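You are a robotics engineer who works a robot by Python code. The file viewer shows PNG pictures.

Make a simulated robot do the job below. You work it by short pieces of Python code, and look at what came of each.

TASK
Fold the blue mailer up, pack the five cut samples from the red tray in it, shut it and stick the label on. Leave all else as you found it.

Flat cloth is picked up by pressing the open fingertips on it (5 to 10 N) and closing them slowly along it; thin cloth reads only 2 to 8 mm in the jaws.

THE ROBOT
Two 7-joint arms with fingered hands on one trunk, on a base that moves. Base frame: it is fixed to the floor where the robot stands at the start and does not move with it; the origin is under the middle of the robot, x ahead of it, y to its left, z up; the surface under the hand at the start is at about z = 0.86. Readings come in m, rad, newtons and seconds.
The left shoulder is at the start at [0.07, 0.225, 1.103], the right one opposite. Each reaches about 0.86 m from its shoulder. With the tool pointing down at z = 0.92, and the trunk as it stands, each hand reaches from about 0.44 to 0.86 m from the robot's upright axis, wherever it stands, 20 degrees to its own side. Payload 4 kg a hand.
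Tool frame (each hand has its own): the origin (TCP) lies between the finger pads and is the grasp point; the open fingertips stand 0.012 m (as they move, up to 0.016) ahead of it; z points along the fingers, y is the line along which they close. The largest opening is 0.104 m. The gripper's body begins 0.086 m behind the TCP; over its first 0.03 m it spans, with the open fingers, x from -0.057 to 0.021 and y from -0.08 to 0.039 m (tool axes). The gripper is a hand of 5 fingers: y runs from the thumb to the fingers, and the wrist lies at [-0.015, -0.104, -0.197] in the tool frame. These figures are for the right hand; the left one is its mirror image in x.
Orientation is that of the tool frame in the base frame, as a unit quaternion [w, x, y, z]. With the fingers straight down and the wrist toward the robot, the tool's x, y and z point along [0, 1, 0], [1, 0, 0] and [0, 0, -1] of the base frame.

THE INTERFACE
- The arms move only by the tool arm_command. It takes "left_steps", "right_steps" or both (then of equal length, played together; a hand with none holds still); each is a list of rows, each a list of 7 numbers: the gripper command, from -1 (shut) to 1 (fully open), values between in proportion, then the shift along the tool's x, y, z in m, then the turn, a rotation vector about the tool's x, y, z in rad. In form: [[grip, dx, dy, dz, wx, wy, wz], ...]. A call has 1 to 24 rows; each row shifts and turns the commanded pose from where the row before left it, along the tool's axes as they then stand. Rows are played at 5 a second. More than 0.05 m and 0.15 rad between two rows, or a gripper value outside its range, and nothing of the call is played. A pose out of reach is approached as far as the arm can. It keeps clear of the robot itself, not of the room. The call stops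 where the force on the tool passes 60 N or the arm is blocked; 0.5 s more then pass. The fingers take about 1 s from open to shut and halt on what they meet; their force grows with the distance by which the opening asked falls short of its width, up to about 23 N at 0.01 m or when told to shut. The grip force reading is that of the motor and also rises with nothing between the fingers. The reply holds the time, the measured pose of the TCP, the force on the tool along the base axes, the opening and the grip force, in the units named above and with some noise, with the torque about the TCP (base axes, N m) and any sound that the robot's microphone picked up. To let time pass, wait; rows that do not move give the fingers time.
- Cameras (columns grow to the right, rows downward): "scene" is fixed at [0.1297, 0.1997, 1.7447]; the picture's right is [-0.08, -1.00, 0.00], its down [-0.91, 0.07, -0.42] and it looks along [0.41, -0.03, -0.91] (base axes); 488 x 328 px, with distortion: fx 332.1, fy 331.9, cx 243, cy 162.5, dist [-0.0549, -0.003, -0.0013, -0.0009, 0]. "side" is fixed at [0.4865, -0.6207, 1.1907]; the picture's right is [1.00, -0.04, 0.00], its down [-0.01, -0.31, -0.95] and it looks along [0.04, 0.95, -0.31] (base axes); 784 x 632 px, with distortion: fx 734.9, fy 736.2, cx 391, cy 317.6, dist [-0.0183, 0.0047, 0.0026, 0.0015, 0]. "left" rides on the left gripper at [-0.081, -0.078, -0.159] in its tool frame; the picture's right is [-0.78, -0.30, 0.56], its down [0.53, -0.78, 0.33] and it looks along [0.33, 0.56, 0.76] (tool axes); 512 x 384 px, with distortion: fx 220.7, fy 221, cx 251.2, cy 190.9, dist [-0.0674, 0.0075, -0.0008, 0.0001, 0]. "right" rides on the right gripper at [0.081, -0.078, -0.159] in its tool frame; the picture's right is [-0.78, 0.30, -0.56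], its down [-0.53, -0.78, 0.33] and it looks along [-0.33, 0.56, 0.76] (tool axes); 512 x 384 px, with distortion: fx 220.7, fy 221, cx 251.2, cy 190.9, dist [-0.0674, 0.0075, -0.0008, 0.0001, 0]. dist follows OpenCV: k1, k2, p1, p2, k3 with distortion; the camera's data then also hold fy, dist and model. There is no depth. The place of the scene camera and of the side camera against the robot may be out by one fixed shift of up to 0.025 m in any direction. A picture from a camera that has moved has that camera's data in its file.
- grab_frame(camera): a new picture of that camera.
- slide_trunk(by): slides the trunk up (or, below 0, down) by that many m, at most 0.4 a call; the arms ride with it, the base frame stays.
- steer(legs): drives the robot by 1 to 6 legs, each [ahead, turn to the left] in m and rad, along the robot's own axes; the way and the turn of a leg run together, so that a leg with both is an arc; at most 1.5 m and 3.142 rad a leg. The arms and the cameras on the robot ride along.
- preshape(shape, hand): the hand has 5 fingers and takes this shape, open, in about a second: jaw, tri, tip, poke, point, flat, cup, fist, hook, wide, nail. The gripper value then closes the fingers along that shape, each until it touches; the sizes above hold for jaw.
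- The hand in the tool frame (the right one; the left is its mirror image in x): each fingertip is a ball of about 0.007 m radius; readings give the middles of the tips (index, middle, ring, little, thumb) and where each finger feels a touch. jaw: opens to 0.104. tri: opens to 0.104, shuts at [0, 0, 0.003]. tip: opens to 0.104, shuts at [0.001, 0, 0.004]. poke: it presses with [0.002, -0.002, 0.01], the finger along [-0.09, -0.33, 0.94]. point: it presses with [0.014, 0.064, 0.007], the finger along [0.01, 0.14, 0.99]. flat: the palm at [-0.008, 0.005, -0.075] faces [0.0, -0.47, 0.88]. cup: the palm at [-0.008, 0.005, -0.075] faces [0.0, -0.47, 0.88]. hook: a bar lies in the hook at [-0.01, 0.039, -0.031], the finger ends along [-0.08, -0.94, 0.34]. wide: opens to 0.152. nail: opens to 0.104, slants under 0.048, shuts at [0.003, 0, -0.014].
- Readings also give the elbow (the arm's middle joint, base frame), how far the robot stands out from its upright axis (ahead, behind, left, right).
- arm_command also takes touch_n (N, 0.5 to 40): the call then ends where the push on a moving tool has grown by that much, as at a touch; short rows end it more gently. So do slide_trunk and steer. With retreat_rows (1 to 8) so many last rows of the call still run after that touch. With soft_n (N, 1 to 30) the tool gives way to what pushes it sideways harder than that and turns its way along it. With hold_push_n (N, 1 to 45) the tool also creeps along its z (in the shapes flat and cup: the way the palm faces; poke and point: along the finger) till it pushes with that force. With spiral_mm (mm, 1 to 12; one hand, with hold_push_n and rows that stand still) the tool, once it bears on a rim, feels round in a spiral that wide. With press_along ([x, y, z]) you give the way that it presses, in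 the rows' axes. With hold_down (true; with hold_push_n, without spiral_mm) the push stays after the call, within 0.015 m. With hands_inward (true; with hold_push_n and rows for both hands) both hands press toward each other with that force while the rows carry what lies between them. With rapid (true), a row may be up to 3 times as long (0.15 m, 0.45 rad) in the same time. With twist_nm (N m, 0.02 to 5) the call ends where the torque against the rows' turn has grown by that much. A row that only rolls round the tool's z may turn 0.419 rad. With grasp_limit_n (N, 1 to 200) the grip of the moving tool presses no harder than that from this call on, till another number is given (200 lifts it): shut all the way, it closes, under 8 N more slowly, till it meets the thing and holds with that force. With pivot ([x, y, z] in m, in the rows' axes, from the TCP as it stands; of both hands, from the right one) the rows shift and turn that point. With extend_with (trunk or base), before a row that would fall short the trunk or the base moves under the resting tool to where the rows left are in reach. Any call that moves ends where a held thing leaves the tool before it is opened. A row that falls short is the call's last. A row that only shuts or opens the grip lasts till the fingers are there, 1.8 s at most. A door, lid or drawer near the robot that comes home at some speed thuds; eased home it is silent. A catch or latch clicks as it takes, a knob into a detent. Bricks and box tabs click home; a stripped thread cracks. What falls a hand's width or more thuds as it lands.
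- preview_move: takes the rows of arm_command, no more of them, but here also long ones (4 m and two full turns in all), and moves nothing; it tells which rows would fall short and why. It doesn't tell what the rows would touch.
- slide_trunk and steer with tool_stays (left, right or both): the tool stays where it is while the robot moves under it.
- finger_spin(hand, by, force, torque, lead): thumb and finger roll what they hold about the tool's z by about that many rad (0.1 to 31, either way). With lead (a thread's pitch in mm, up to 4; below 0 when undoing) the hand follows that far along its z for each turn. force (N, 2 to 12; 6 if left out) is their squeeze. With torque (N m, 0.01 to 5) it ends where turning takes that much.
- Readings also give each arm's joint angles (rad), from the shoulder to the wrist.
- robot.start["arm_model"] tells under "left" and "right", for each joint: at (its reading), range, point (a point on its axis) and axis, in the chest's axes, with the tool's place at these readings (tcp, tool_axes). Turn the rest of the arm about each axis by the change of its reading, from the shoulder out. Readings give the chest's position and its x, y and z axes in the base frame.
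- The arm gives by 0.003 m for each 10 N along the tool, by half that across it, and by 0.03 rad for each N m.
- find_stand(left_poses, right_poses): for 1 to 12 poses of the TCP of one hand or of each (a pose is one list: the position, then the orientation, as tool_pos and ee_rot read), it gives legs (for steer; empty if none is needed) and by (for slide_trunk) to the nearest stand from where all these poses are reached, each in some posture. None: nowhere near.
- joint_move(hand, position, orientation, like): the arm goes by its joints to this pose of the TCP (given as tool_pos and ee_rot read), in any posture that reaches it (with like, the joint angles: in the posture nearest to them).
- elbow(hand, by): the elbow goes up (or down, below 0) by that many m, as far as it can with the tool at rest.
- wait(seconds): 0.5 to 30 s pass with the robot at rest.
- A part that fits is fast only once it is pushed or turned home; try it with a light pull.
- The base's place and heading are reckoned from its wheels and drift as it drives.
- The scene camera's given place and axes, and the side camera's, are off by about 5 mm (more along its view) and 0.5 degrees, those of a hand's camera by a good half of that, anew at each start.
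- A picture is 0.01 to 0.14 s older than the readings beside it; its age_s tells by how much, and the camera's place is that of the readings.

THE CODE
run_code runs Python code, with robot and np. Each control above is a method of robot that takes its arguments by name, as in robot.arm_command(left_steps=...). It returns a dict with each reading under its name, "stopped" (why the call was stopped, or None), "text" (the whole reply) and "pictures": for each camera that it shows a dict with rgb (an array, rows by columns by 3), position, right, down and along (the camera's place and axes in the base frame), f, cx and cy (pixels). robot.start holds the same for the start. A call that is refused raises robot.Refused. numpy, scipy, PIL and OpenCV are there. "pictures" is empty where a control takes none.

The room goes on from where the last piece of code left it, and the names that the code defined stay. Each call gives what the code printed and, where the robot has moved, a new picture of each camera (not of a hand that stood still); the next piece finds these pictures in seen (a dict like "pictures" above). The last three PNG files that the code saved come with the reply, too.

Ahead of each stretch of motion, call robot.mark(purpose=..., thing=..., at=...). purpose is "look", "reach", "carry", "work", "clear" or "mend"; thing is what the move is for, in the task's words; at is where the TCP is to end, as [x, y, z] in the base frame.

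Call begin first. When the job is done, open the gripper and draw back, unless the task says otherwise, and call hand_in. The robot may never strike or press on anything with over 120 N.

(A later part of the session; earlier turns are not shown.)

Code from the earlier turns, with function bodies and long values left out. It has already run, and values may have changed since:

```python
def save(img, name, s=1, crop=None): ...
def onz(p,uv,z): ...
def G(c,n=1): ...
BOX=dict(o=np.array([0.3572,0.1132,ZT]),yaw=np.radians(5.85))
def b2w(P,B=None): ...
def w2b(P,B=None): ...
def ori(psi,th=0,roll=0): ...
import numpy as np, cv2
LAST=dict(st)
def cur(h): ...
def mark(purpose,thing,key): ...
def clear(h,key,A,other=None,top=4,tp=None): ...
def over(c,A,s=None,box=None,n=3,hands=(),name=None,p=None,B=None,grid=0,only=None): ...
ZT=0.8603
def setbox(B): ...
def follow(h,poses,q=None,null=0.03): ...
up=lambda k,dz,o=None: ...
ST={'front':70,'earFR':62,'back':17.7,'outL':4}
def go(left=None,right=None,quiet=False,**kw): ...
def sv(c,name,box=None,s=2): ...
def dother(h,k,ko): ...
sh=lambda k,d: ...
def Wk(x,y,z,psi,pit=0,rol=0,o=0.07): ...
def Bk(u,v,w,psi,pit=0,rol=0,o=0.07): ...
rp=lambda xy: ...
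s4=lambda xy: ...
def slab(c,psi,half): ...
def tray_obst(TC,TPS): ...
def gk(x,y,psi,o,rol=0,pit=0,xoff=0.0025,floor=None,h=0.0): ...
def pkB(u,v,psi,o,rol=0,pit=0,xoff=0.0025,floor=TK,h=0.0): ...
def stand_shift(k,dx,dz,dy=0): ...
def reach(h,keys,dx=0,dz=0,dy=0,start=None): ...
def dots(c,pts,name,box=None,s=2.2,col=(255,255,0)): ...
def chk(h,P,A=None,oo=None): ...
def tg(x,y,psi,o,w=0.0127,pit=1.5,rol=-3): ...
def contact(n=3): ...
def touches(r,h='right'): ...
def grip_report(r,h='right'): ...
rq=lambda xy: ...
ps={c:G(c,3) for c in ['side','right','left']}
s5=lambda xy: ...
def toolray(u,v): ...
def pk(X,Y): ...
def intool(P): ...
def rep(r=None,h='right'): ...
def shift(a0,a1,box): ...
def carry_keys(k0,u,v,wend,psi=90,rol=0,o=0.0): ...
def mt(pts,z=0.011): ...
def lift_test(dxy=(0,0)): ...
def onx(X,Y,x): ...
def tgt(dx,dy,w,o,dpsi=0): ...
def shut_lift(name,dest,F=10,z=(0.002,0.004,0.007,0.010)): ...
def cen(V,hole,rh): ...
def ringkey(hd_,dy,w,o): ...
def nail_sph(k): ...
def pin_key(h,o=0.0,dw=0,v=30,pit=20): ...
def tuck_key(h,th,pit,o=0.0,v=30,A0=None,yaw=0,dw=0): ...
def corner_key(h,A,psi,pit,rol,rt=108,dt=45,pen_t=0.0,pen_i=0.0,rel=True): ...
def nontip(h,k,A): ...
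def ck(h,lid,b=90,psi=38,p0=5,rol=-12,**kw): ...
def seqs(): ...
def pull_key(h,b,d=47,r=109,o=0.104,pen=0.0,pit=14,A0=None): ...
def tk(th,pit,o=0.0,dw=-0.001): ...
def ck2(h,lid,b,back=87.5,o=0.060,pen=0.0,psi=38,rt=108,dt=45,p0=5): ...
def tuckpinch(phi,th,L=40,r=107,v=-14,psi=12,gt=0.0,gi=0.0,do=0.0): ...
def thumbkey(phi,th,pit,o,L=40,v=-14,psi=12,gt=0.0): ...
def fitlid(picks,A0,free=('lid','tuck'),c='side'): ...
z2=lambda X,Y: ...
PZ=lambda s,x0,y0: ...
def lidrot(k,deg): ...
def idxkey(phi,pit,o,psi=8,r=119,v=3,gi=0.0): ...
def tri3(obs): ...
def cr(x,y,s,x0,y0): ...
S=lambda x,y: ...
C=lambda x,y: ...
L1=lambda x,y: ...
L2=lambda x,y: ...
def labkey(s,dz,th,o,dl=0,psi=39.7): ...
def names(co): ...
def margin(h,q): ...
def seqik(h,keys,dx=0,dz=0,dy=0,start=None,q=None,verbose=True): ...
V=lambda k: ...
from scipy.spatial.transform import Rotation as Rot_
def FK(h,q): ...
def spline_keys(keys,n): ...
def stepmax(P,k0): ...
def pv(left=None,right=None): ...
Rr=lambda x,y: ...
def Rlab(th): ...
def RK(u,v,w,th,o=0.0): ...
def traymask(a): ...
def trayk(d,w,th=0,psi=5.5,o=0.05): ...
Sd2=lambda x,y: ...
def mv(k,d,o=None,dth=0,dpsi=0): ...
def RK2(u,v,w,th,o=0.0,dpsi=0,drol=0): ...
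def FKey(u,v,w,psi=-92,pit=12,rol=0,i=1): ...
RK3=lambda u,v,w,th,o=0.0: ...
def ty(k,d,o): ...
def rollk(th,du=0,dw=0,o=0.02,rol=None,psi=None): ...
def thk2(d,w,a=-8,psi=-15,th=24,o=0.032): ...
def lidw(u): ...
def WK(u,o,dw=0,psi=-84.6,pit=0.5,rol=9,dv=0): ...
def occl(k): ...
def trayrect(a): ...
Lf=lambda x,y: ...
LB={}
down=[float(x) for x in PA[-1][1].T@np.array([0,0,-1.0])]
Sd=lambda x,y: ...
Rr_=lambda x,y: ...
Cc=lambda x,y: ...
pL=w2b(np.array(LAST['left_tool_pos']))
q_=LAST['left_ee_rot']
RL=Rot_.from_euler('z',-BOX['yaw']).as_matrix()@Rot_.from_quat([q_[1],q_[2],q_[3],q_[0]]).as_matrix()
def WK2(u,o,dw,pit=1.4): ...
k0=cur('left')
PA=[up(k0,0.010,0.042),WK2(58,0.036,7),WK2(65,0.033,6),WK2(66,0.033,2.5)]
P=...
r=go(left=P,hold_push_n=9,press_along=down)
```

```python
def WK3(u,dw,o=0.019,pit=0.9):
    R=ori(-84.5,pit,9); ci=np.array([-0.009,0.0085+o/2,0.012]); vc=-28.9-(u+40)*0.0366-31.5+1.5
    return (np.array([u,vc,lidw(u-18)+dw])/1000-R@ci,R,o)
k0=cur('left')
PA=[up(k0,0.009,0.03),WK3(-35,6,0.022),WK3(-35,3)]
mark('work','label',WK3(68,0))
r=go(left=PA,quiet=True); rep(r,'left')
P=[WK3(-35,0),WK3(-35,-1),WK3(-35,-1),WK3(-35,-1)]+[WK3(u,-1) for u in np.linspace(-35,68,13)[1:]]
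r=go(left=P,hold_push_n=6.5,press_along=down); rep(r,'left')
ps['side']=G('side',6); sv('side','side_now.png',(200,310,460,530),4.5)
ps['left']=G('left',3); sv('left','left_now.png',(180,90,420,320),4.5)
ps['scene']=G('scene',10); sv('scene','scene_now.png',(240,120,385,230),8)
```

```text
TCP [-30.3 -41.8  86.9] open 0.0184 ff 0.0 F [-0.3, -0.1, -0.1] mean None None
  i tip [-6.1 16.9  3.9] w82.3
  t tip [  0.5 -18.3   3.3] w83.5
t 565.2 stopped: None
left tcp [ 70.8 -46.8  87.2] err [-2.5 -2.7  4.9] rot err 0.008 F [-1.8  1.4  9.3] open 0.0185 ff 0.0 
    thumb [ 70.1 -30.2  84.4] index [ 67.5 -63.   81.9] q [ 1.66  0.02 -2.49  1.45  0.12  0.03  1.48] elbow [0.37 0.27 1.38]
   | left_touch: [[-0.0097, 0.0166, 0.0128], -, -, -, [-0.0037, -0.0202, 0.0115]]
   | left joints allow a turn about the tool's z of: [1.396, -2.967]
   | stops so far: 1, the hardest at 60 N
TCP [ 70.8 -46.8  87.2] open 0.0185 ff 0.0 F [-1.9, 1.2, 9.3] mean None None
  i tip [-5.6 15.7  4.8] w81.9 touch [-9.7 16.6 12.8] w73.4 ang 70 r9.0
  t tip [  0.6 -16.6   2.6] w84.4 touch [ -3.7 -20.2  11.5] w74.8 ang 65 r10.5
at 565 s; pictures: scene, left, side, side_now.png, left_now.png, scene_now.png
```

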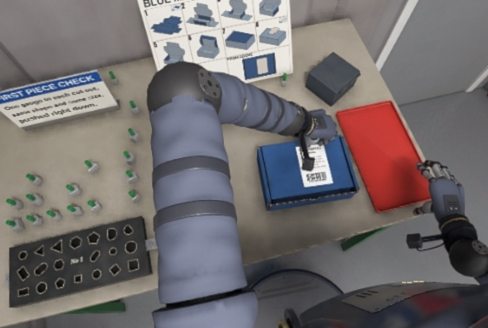

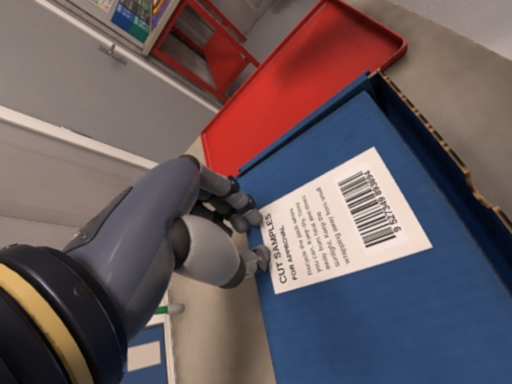

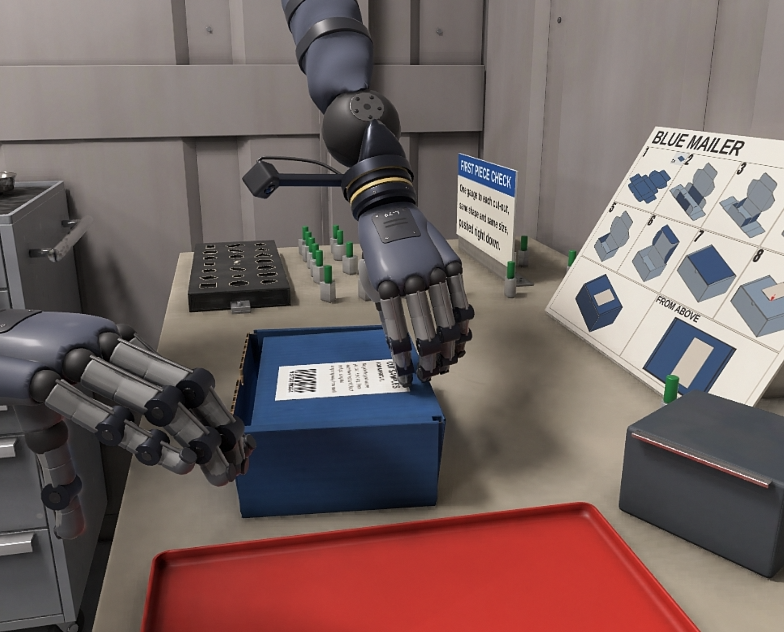

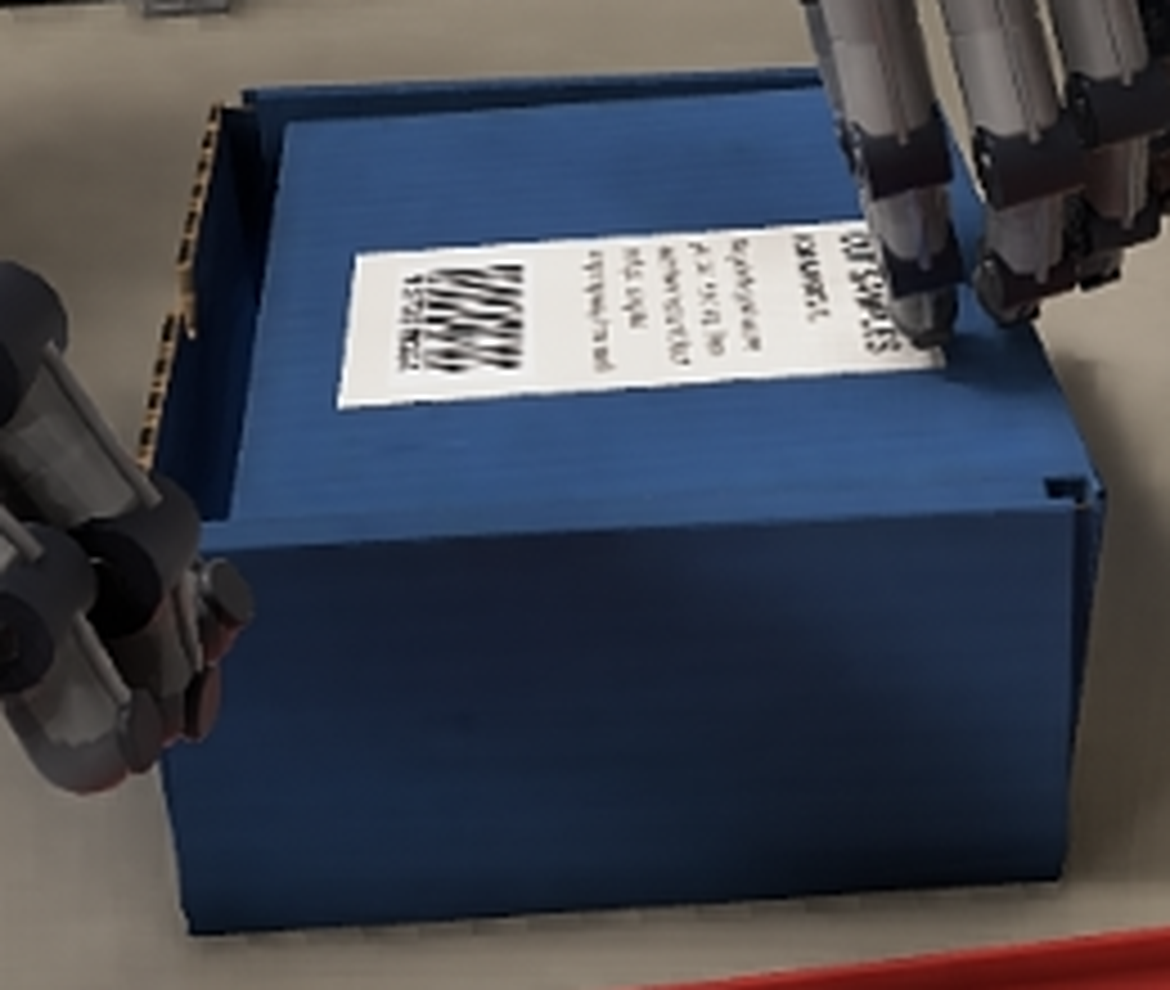

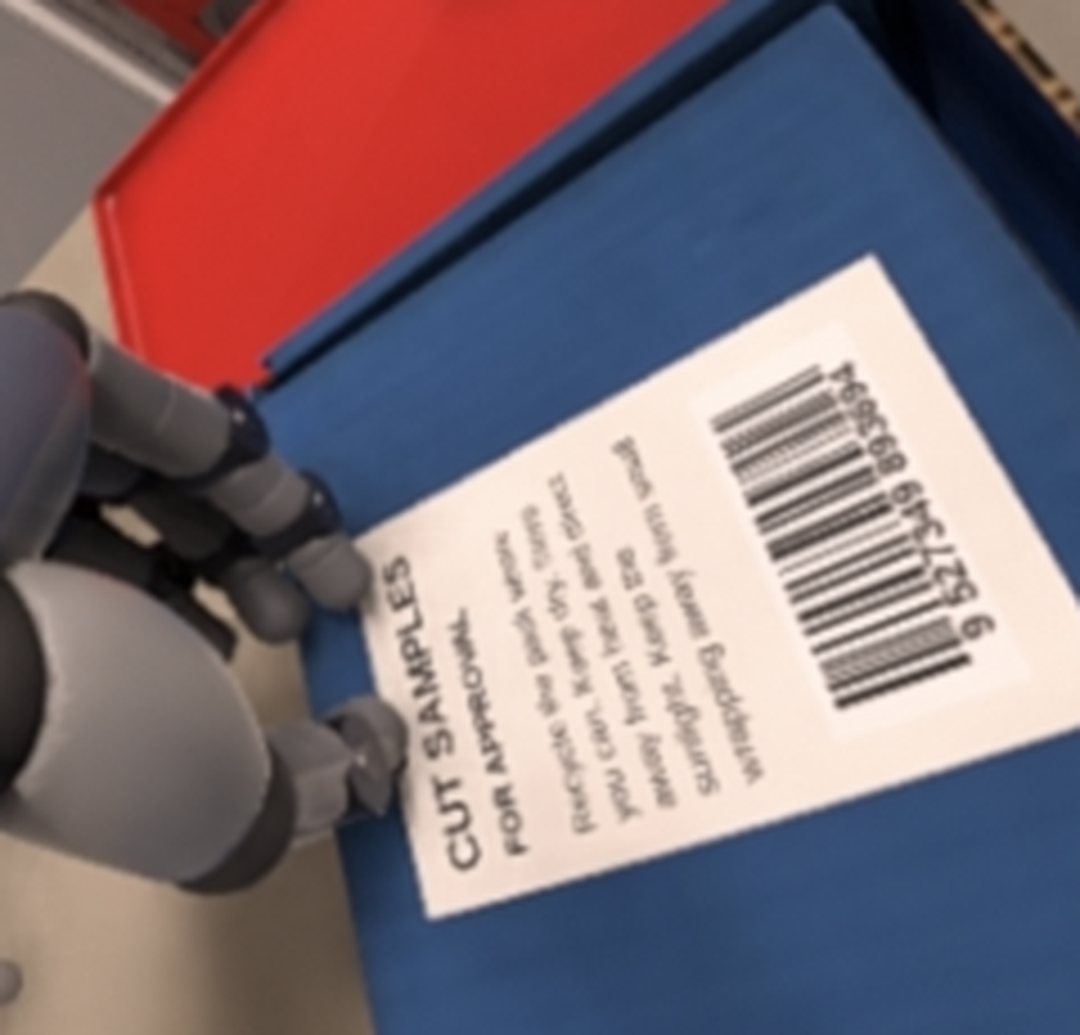

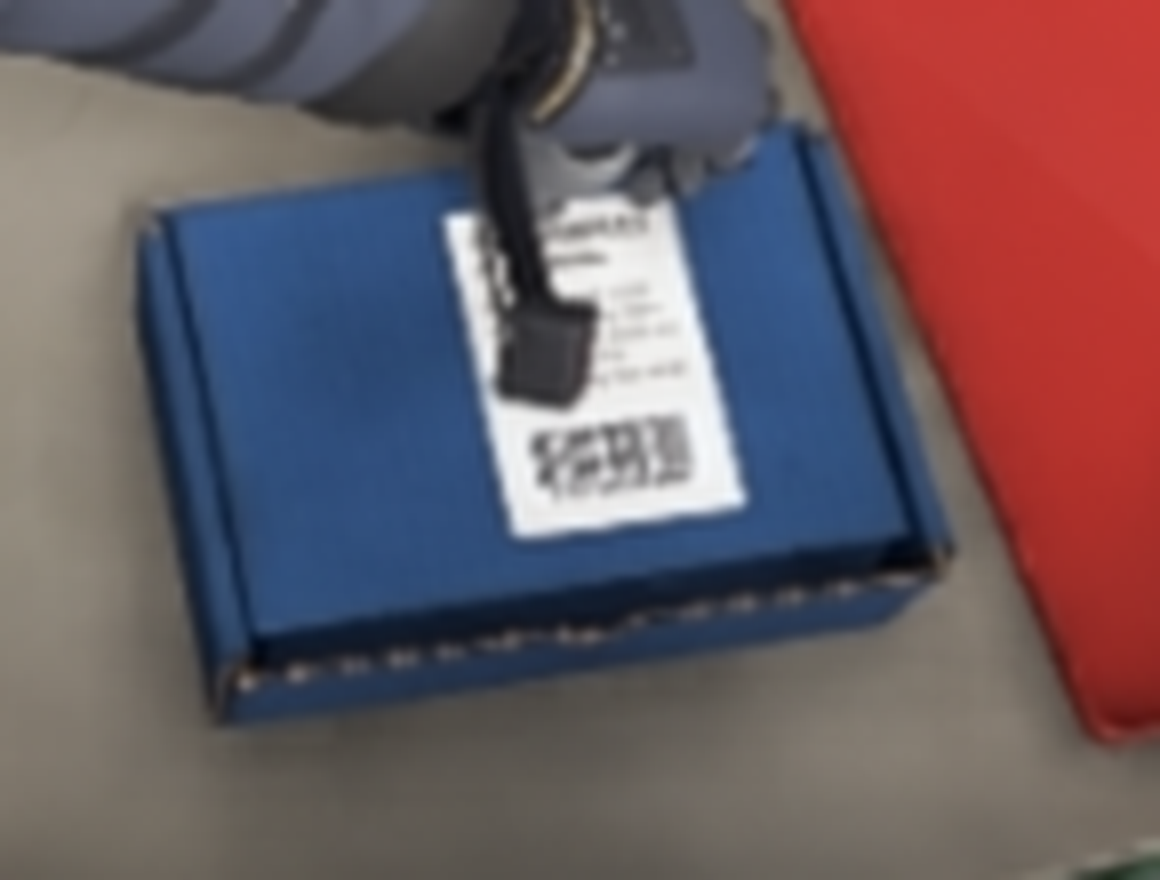

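```python
setbox(dict(o=b2w(np.array([0.0101,-0.0088,0.0])),yaw=BOX['yaw']+np.radians(-1.8)))
A=dict(ST); A.update(back=85.5,lid=96.3,tuck=90,front=86); ST.update(A)
save(over('side',A,p=ps['side'],box=(200,300,470,530),s=4),'ov.png')
k0=cur('right'); kl0=cur('left')
def thumbat(u,v,w,psi=-3,th=35,o=0.08):
    R=ori(psi,th,0); return (np.array([u,v,w])/1000-R@np.array([0,-(o/2+0.0078),0.0025]),R,o)
kb=thumbat(-93,0,55)
PR=spline_keys([k0,thumbat(-150,-120,75,-8,32,0.09),thumbat(-118,-15,60),kb],13)
kl=Bk(105,0,57,-89,0,0,0.075)
PL=spline_keys([kl0,up(kl0,0.016,0.025),Bk(98,-14,100,-87,0,3,0.06),Bk(107,-2,76,-89,0,0,0.075),kl],13)
print(stepmax(PL,kl0),stepmax(PR,k0),pv(left=PL+[sh(kl,(-25,0,0))],right=PR+[kb]))
for kr_,kl_ in list(zip(PR,PL))[::2]: print((kr_[0]*1000).round(0),clear('right',kr_,A,top=2),'|',(kl_[0]*1000).round(0),clear('left',kl_,A,top=2),dother('right',kr_,kl_)[0].round(3))
print(follow('right',PR)[-1][0].round(2), dother('right',kb,sh(kl,(-25,0,0))))
```

```text
(np.float64(0.010932204486038304), 0.03619655328737005) (np.float64(0.02747195281435472), 0.028445621128571193) every row is in reach
[-111. -241.  110.] tray/thumb3 68 table/thumb3 73 | [ 64. -34.  89.] lid/index3 -1 back/middle3 3 0.191
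[-109. -204.  109.] tray/thumb3 66 table/thumb3 71 | [ 66. -32. 102.] lid/index3 12 back/middle3 15 0.162
[-108. -158.  107.] topR/index3 62 outR/index3 63 | [ 80. -25. 107.] lid/index3 17 back/index3 19 0.141
[-107. -105.  103.] topR/middle3 43 outR/middle3 45 | [ 97. -14. 100.] lid/index3 14 back/index3 15 0.138
[-101.  -54.   97.] lid/middle3 43 front/middle3 44 | [106.  -5.  86.] back/index3 12 lid/index3 12 0.137
[-82. -19.  90.] front/thumb3 30 lid/middle3 35 | [107.  -1.  70.] back/index3 10 back/index2 10 0.12
[-55.  -2.  84.] front/thumb3 3 front/thumb2 16 | [105.   0.  57.] back/index2 6 back/index3 7 0.091
[-0.27  0.18 -0.86  1.95  1.9   1.01 -1.86] (np.float64(0.07007774914033128), 'middle2-index1')
at 565 s; pictures: scene, side, ov.png
```

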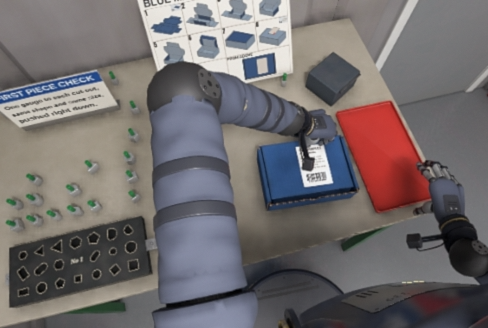

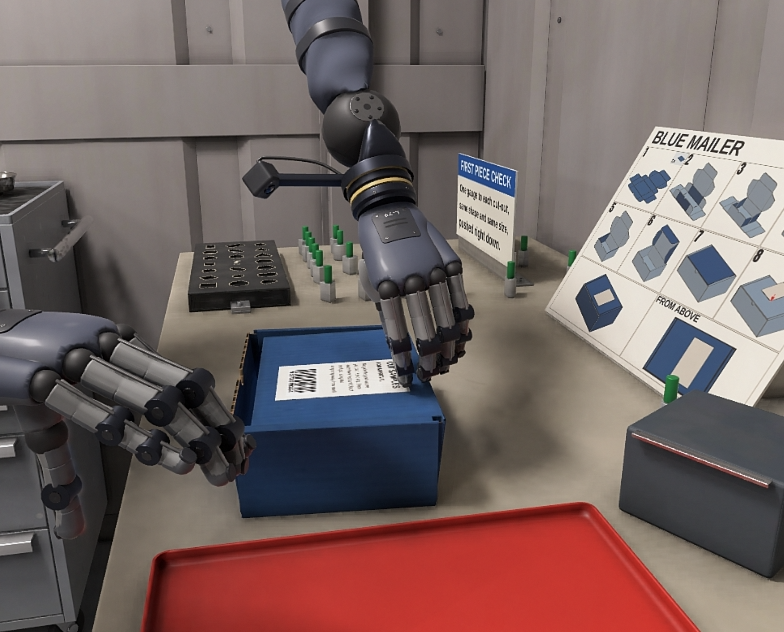

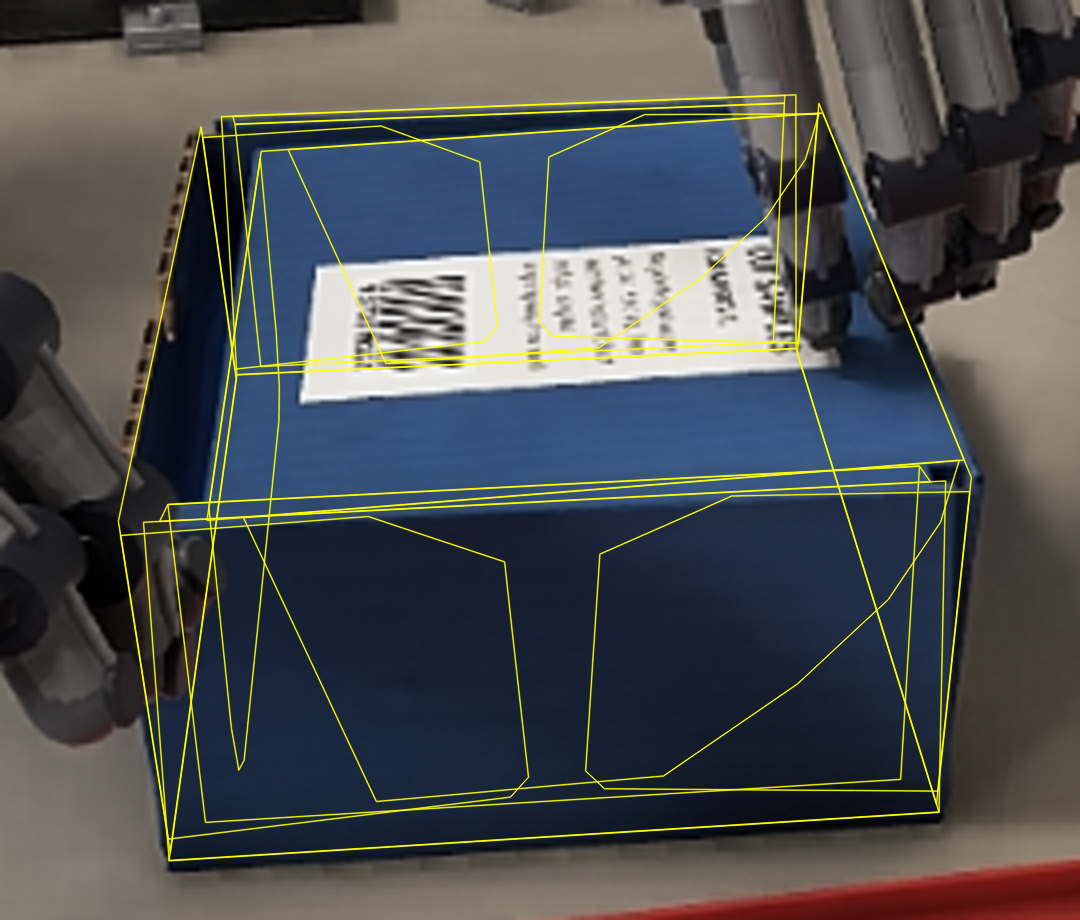

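```python
kb=thumbat(-94,0,55)
PR=spline_keys([k0,thumbat(-150,-120,75,-8,32,0.09),thumbat(-118,-15,60),kb],13)
mark('mend','mailer back wall',kl)
r=go(left=PL,right=PR)
P=[sh(kl,(-5*i,0,0)) for i in range(1,7)]
mark('mend','mailer back wall',P[-1])
r=go(left=P,touch_n=7); rep(r,'left'); rep(r,'right')
ps['side']=G('side',6); sv('side','side_now.png',(170,280,480,530),3.8)
```

```text
t 568.4 stopped: None
left tcp [105.4  -1.5  59.9] err [ 0.4 -1.5  2.9] rot err 0.004 F [-1.  -0.2 -0.1] open 0.0755 ff 0.1 
    thumb [104.9  43.3  56.3] index [101.4 -45.7  55.9] q [ 1.47  0.04 -2.4   1.   -0.2   0.53  1.63] elbow [0.37 0.27 1.32]
right tcp [-58.   -4.1  86. ] err [-1.7 -2.1  1.5] rot err 0.004 F [ 0.1  0.2 -0.2] open 0.08 ff 0.1 
    thumb [-96.1  -2.1  56.4] index [-17.4   0.1 109.3] q [-0.27  0.2  -0.87  1.96  1.9   1.02 -1.85] elbow [ 0.02 -0.27  1.05]
   | left joints allow a turn about the tool's z of: [0.524, -0.524]
   | right joints allow a turn about the tool's z of: [0.698, -1.222]
   | stops so far: 1, the hardest at 60 N
t 570.1 stopped: None
left tcp [77.8 -2.6 60.4] err [ 2.8 -2.6  3.4] rot err 0.011 F [ 4.6 -0.6  0.5] open 0.0756 ff 0.2 
    thumb [77.3 42.2 57.6] index [ 74.2 -47.6  56.4] q [ 1.47  0.13 -2.31  1.18 -0.45  0.43  1.82] elbow [0.37 0.3  1.32]
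   | left_touch: [[-0.0121, 0.0481, -0.012], -, -, -, [-0.0068, -0.0494, -0.0144]]
   | right_touch: [-, -, -, -, [0.001, -0.0446, 0.0051]]
   | left joints allow a turn about the tool's z of: [0.873, -2.967]
   | stops so far: 1, the hardest at 60 N
TCP [77.8 -2.6 60.4] open 0.0756 ff 0.2 F [4.6, -0.3, 0.5] mean None None
  i tip [-4.9 44.9  3.8] w56.4 touch [-12.1  48.1 -12. ] w72.2 ang -63 r17.7
  t tip [  0.7 -44.8   3. ] w57.6 touch [ -6.8 -49.4 -14.4] w75.0 ang -63 r19.5
TCP [-58.5  -3.8  85.6] open 0.0799 ff 0.1 F [-3.4, 0.7, 0.6] mean None None
  i tip [ 6.3 46.4  3.9] w108.7
  t tip [ -0.2 -51.6   2.2] w54.5 touch [  1.  -44.6   5.1] w56.1 ang -12 r7.7
at 570 s; pictures: scene, right, left, side, side_now.png
```

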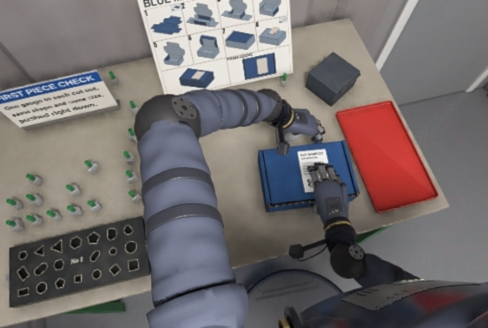

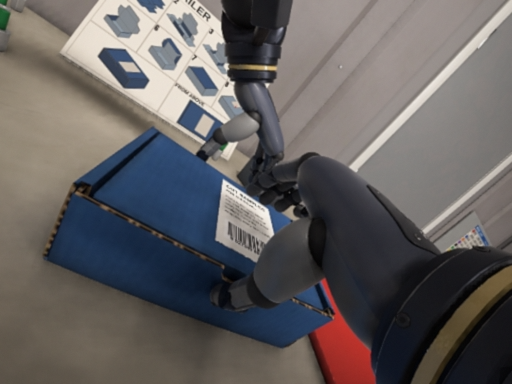

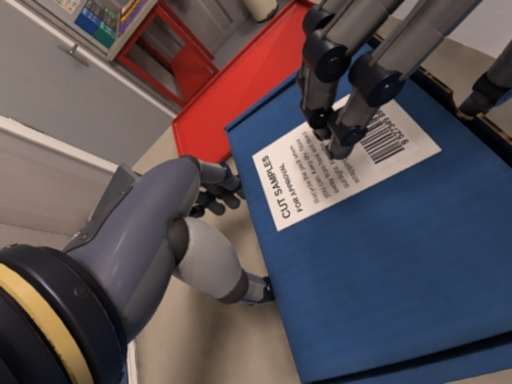

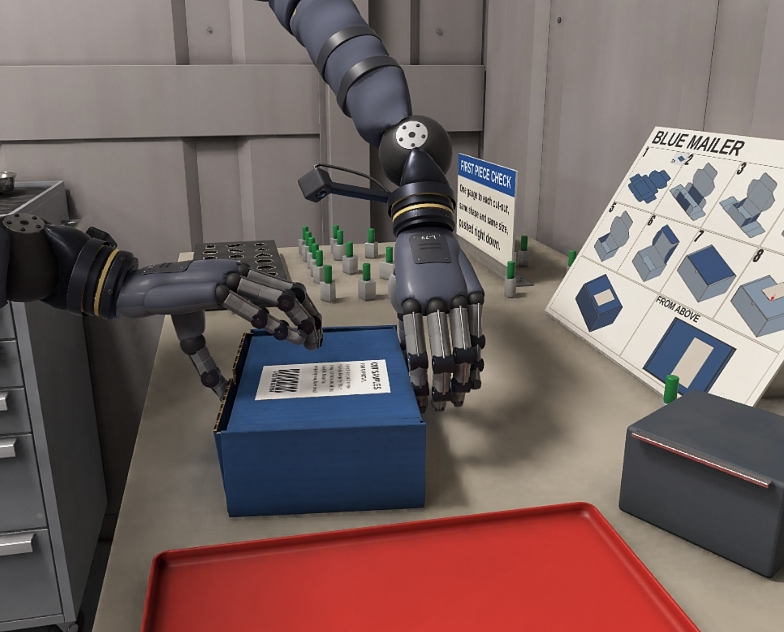

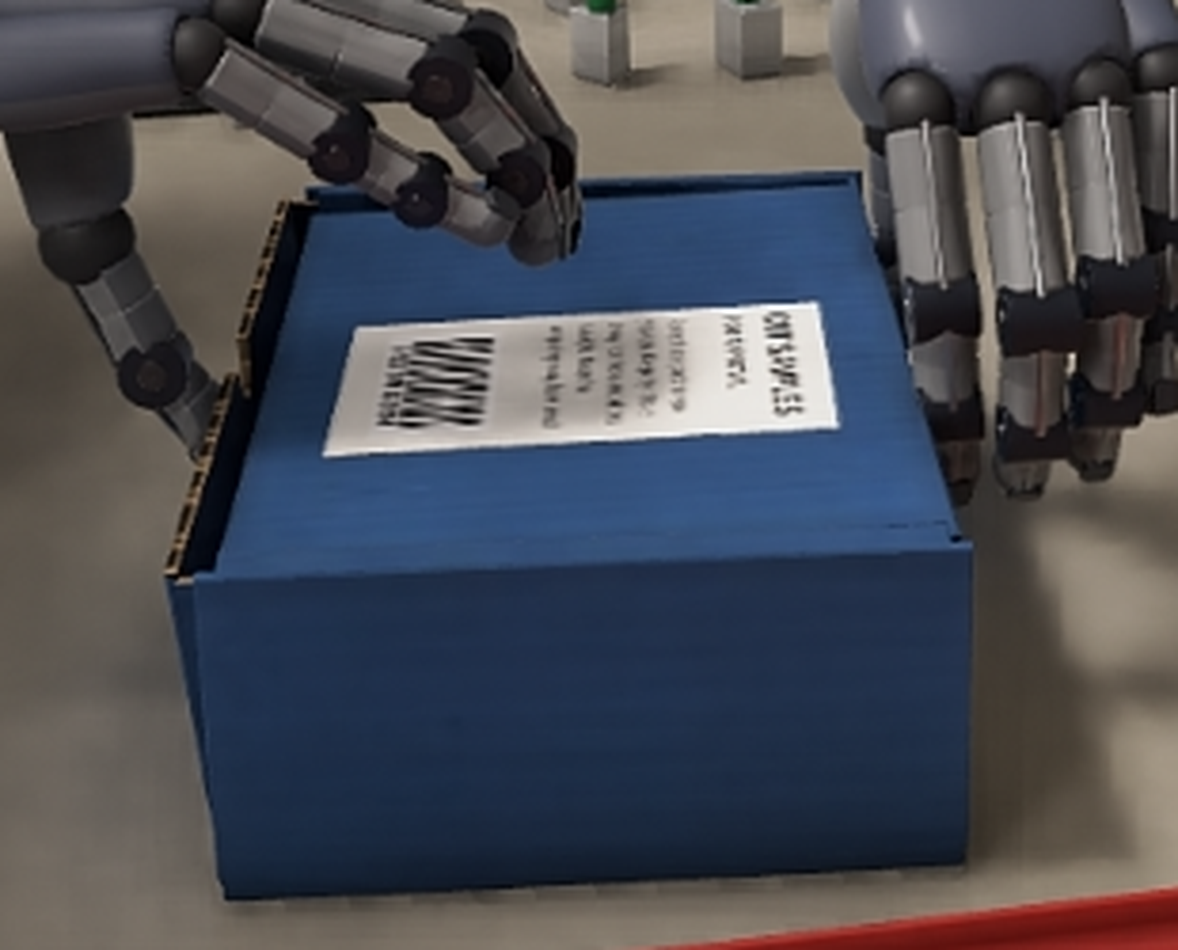

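```python
k0=cur('right'); P=[sh(k0,(3.5*i,0,0)) for i in range(1,6)]
mark('mend','mailer front wall',P[-1])
r=go(right=P,touch_n=6); rep(r,'right'); rep(r,'left')
ps['side']=G('side',6); sv('side','side_now.png',(170,280,480,530),3.8)
```

```text
t 571.6 stopped: stopped in row 5 (right hand): the force on the tool changed by as much as was asked; the commanded pose now lies on the row's line, as far along as the tool got
right tcp [-55.1  -2.   84.4] err [0. 0. 0.] rot err 0.000 F [-6.8  0.5  0.5] open 0.0805 ff 0.0 
    thumb [-93.6  -0.9  54.3] index [-14.1   2.3 107. ] q [-0.26  0.19 -0.87  1.96  1.93  1.02 -1.87] elbow [ 0.03 -0.27  1.05]
   | left_touch: [[-0.0145, 0.0464, -0.0133], -, -, -, [-0.0082, -0.0476, -0.0065]]
   | right_touch: [-, -, -, -, [0.0003, -0.0428, 0.0057]]
   | right joints allow a turn about the tool's z of: [0.698, -1.222]
   | stops so far: 1, the hardest at 60 N
   | stopped in row 5 (right hand): the force on the tool changed by as much as was asked; the commanded pose now lies on the row's line, as far along as the tool got
TCP [-55.1  -2.   84.4] open 0.0805 ff 0.0 F [-6.8, 0.0, 0.5] mean None stopped in row 5 (right hand): the force on the tool changed by as much as was asked; the commanded pose now lies on the row's line, as far along as the tool got
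  i tip [ 6.3 46.4  3.9] w107.0
  t tip [ -0.8 -48.8   3.5] w54.3 touch [  0.3 -42.8   5.7] w55.8 ang -14 r6.5
TCP [79.6 -2.3 60.5] open 0.0731 ff 0.0 F [4.7, -1.0, -0.9] mean None stopped in row 5 (right hand): the force on the tool changed by as much as was asked; the commanded pose now lies on the row's line, as far along as the tool got
  i tip [-7.3 44.   4.5] w55.9 touch [-14.5  46.4 -13.3] w73.6 ang -67 r19.4
  t tip [ -1.3 -45.3   2.2] w58.4 touch [ -8.2 -47.6  -6.5] w67.0 ang -50 r11.3
at 572 s; pictures: scene, right, side, side_now.png
```

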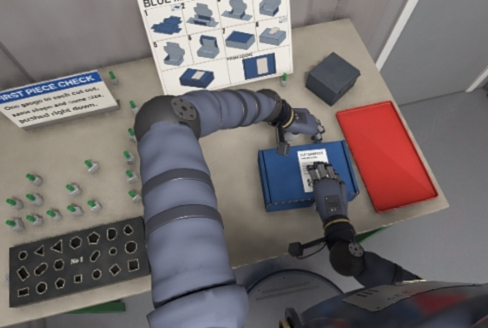

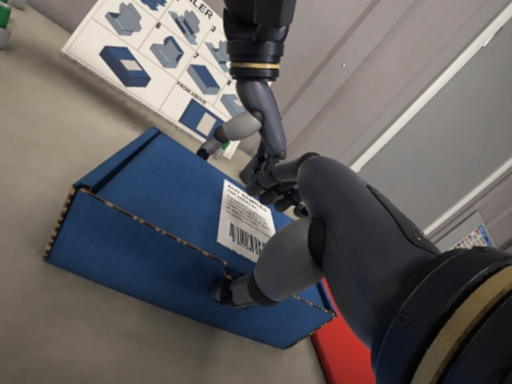

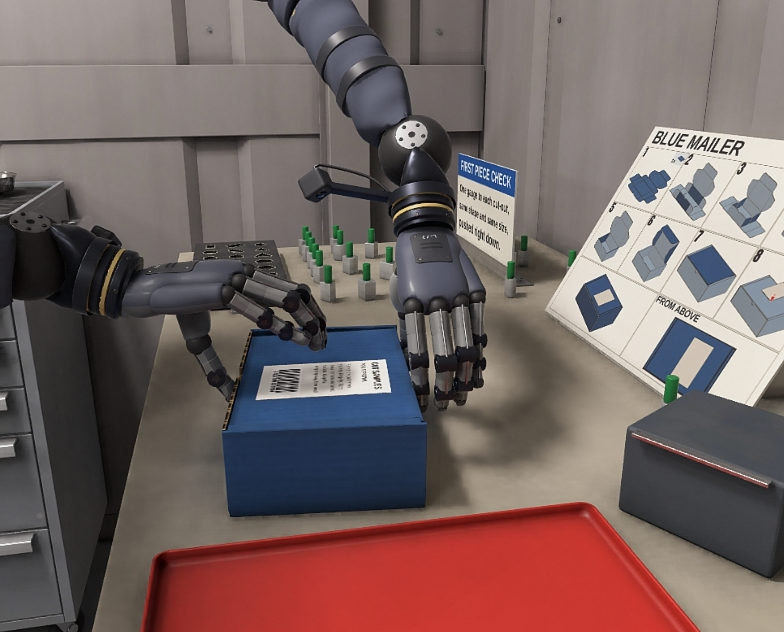

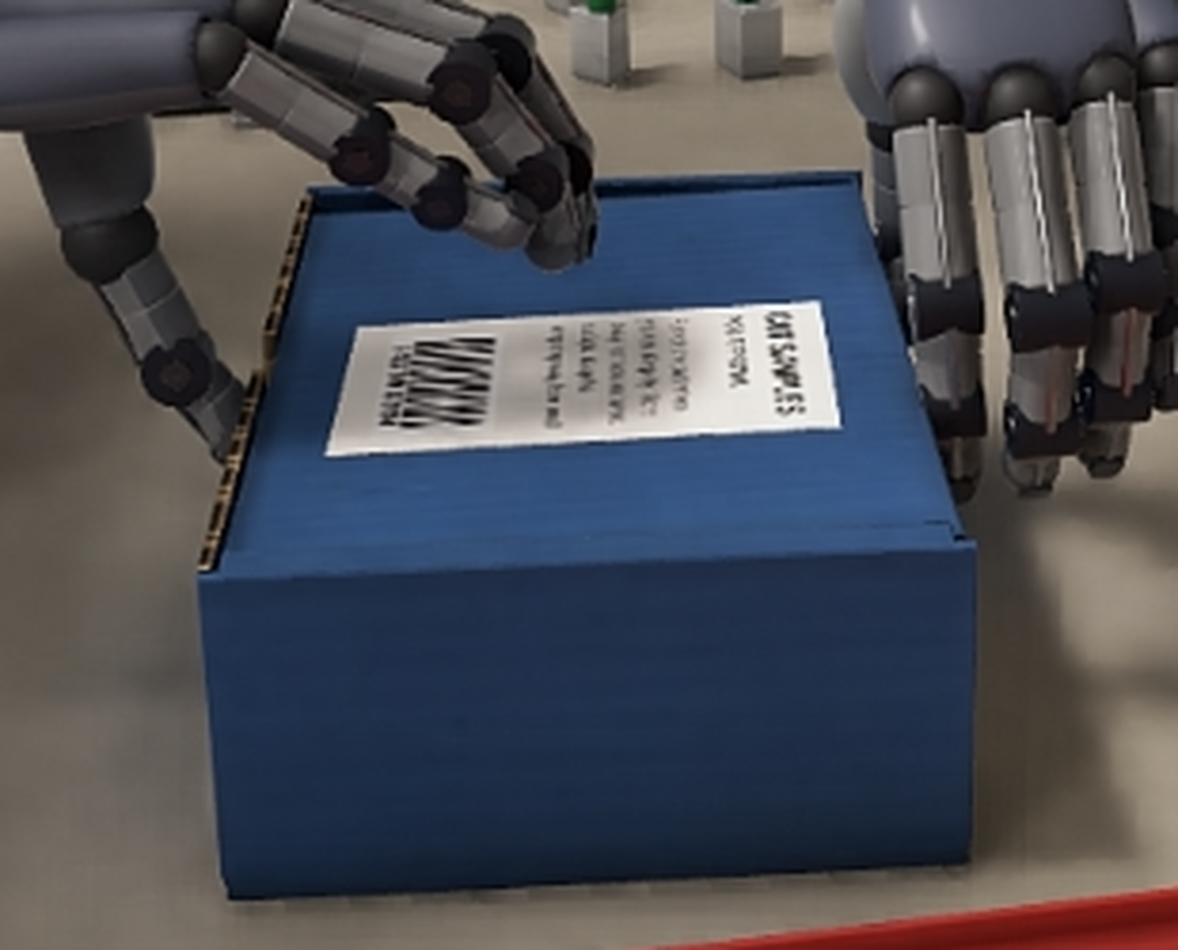

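```python
k0=cur('right'); kl0=cur('left')
kr=Bk(-135,-215,125,-12,32,0,0.104)
PR=spline_keys([k0,mv(k0,(-22,-3,6)),mv(k0,(-62,-60,28),0.092),kr],12)
kle=Bk(30,200,175,-75,3,0,0.104)
PL=spline_keys([kl0,mv(kl0,(17,2,10)),mv(kl0,(18,30,65),0.085),kle],12)
A2=dict(ST); A2.update(back=91,lid=90.8,front=90)
for kr_,kl_ in list(zip(PR,PL))[:8]: print(clear('right',sh(kr_,(7,0,0)),A2,top=1),'|',clear('left',sh(kl_,(7,0,0)),A2,top=1))
t=pv(left=PL,right=PR); print(t,stepmax(PL,kl0),stepmax(PR,k0))
if t.startswith('every'):
    mark('clear','mailer',kle)
    r=go(left=PL,right=PR)
    ps['side']=G('side',8); sv('side','side_now.png',(190,300,460,530),4.4)
    ps['left']=G('left',4); sv('left','left_now.png',(200,20,420,240),5)
    ps['scene']=G('scene',10); sv('scene','scene_now.png',(240,120,385,230),8)
```

```text
front/thumb3 15 | back/index2 5
front/thumb3 31 | back/index3 16
lid/middle3 45 | back/index3 24
front/middle3 53 | lid/index3 39
front/middle3 59 | lid/index3 56
topR/middle3 61 | topL/thumb3 70
topR/index3 66 | lid/middle3 79
topR/index3 71 | lid/middle3 85
every row is in reach (np.float64(0.028112830025026167), 0.04063342366878715) (np.float64(0.026561781991587846), 0.028963399944075024)
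t 574.6 stopped: None
left tcp [ 28.2 198.2 176.6] err [-1.8 -1.8  1.6] rot err 0.016 F [-0.1 -0.7 -0.7] open 0.1031 ff 0.0 
    thumb [ 12.3 255.9 171.1] index [ 37.6 142.2 176.8] q [ 1.78  0.87 -2.31  1.82 -0.85  0.42  2.12] elbow [0.24 0.5  1.4 ]
right tcp [-133.4 -216.9  124.3] err [ 1.6 -1.9 -0.7] rot err 0.016 F [-0.6  0.2 -0.6] open 0.0957 ff 0.0 
    thumb [-182.3 -206.6   90.7] index [ -85.5 -220.9  150.5] q [-0.7   0.78 -0.57  2.38  1.98  1.11 -1.53] elbow [-0.03 -0.45  1.17]
   | left joints allow a turn about the tool's z of: [5.76, -0.175]
   | right joints allow a turn about the tool's z of: [1.571, -1.571]
   | stops so far: 1, the hardest at 60 N
at 577 s; pictures: scene, right, left, side, side_now.png, left_now.png, scene_now.png
```

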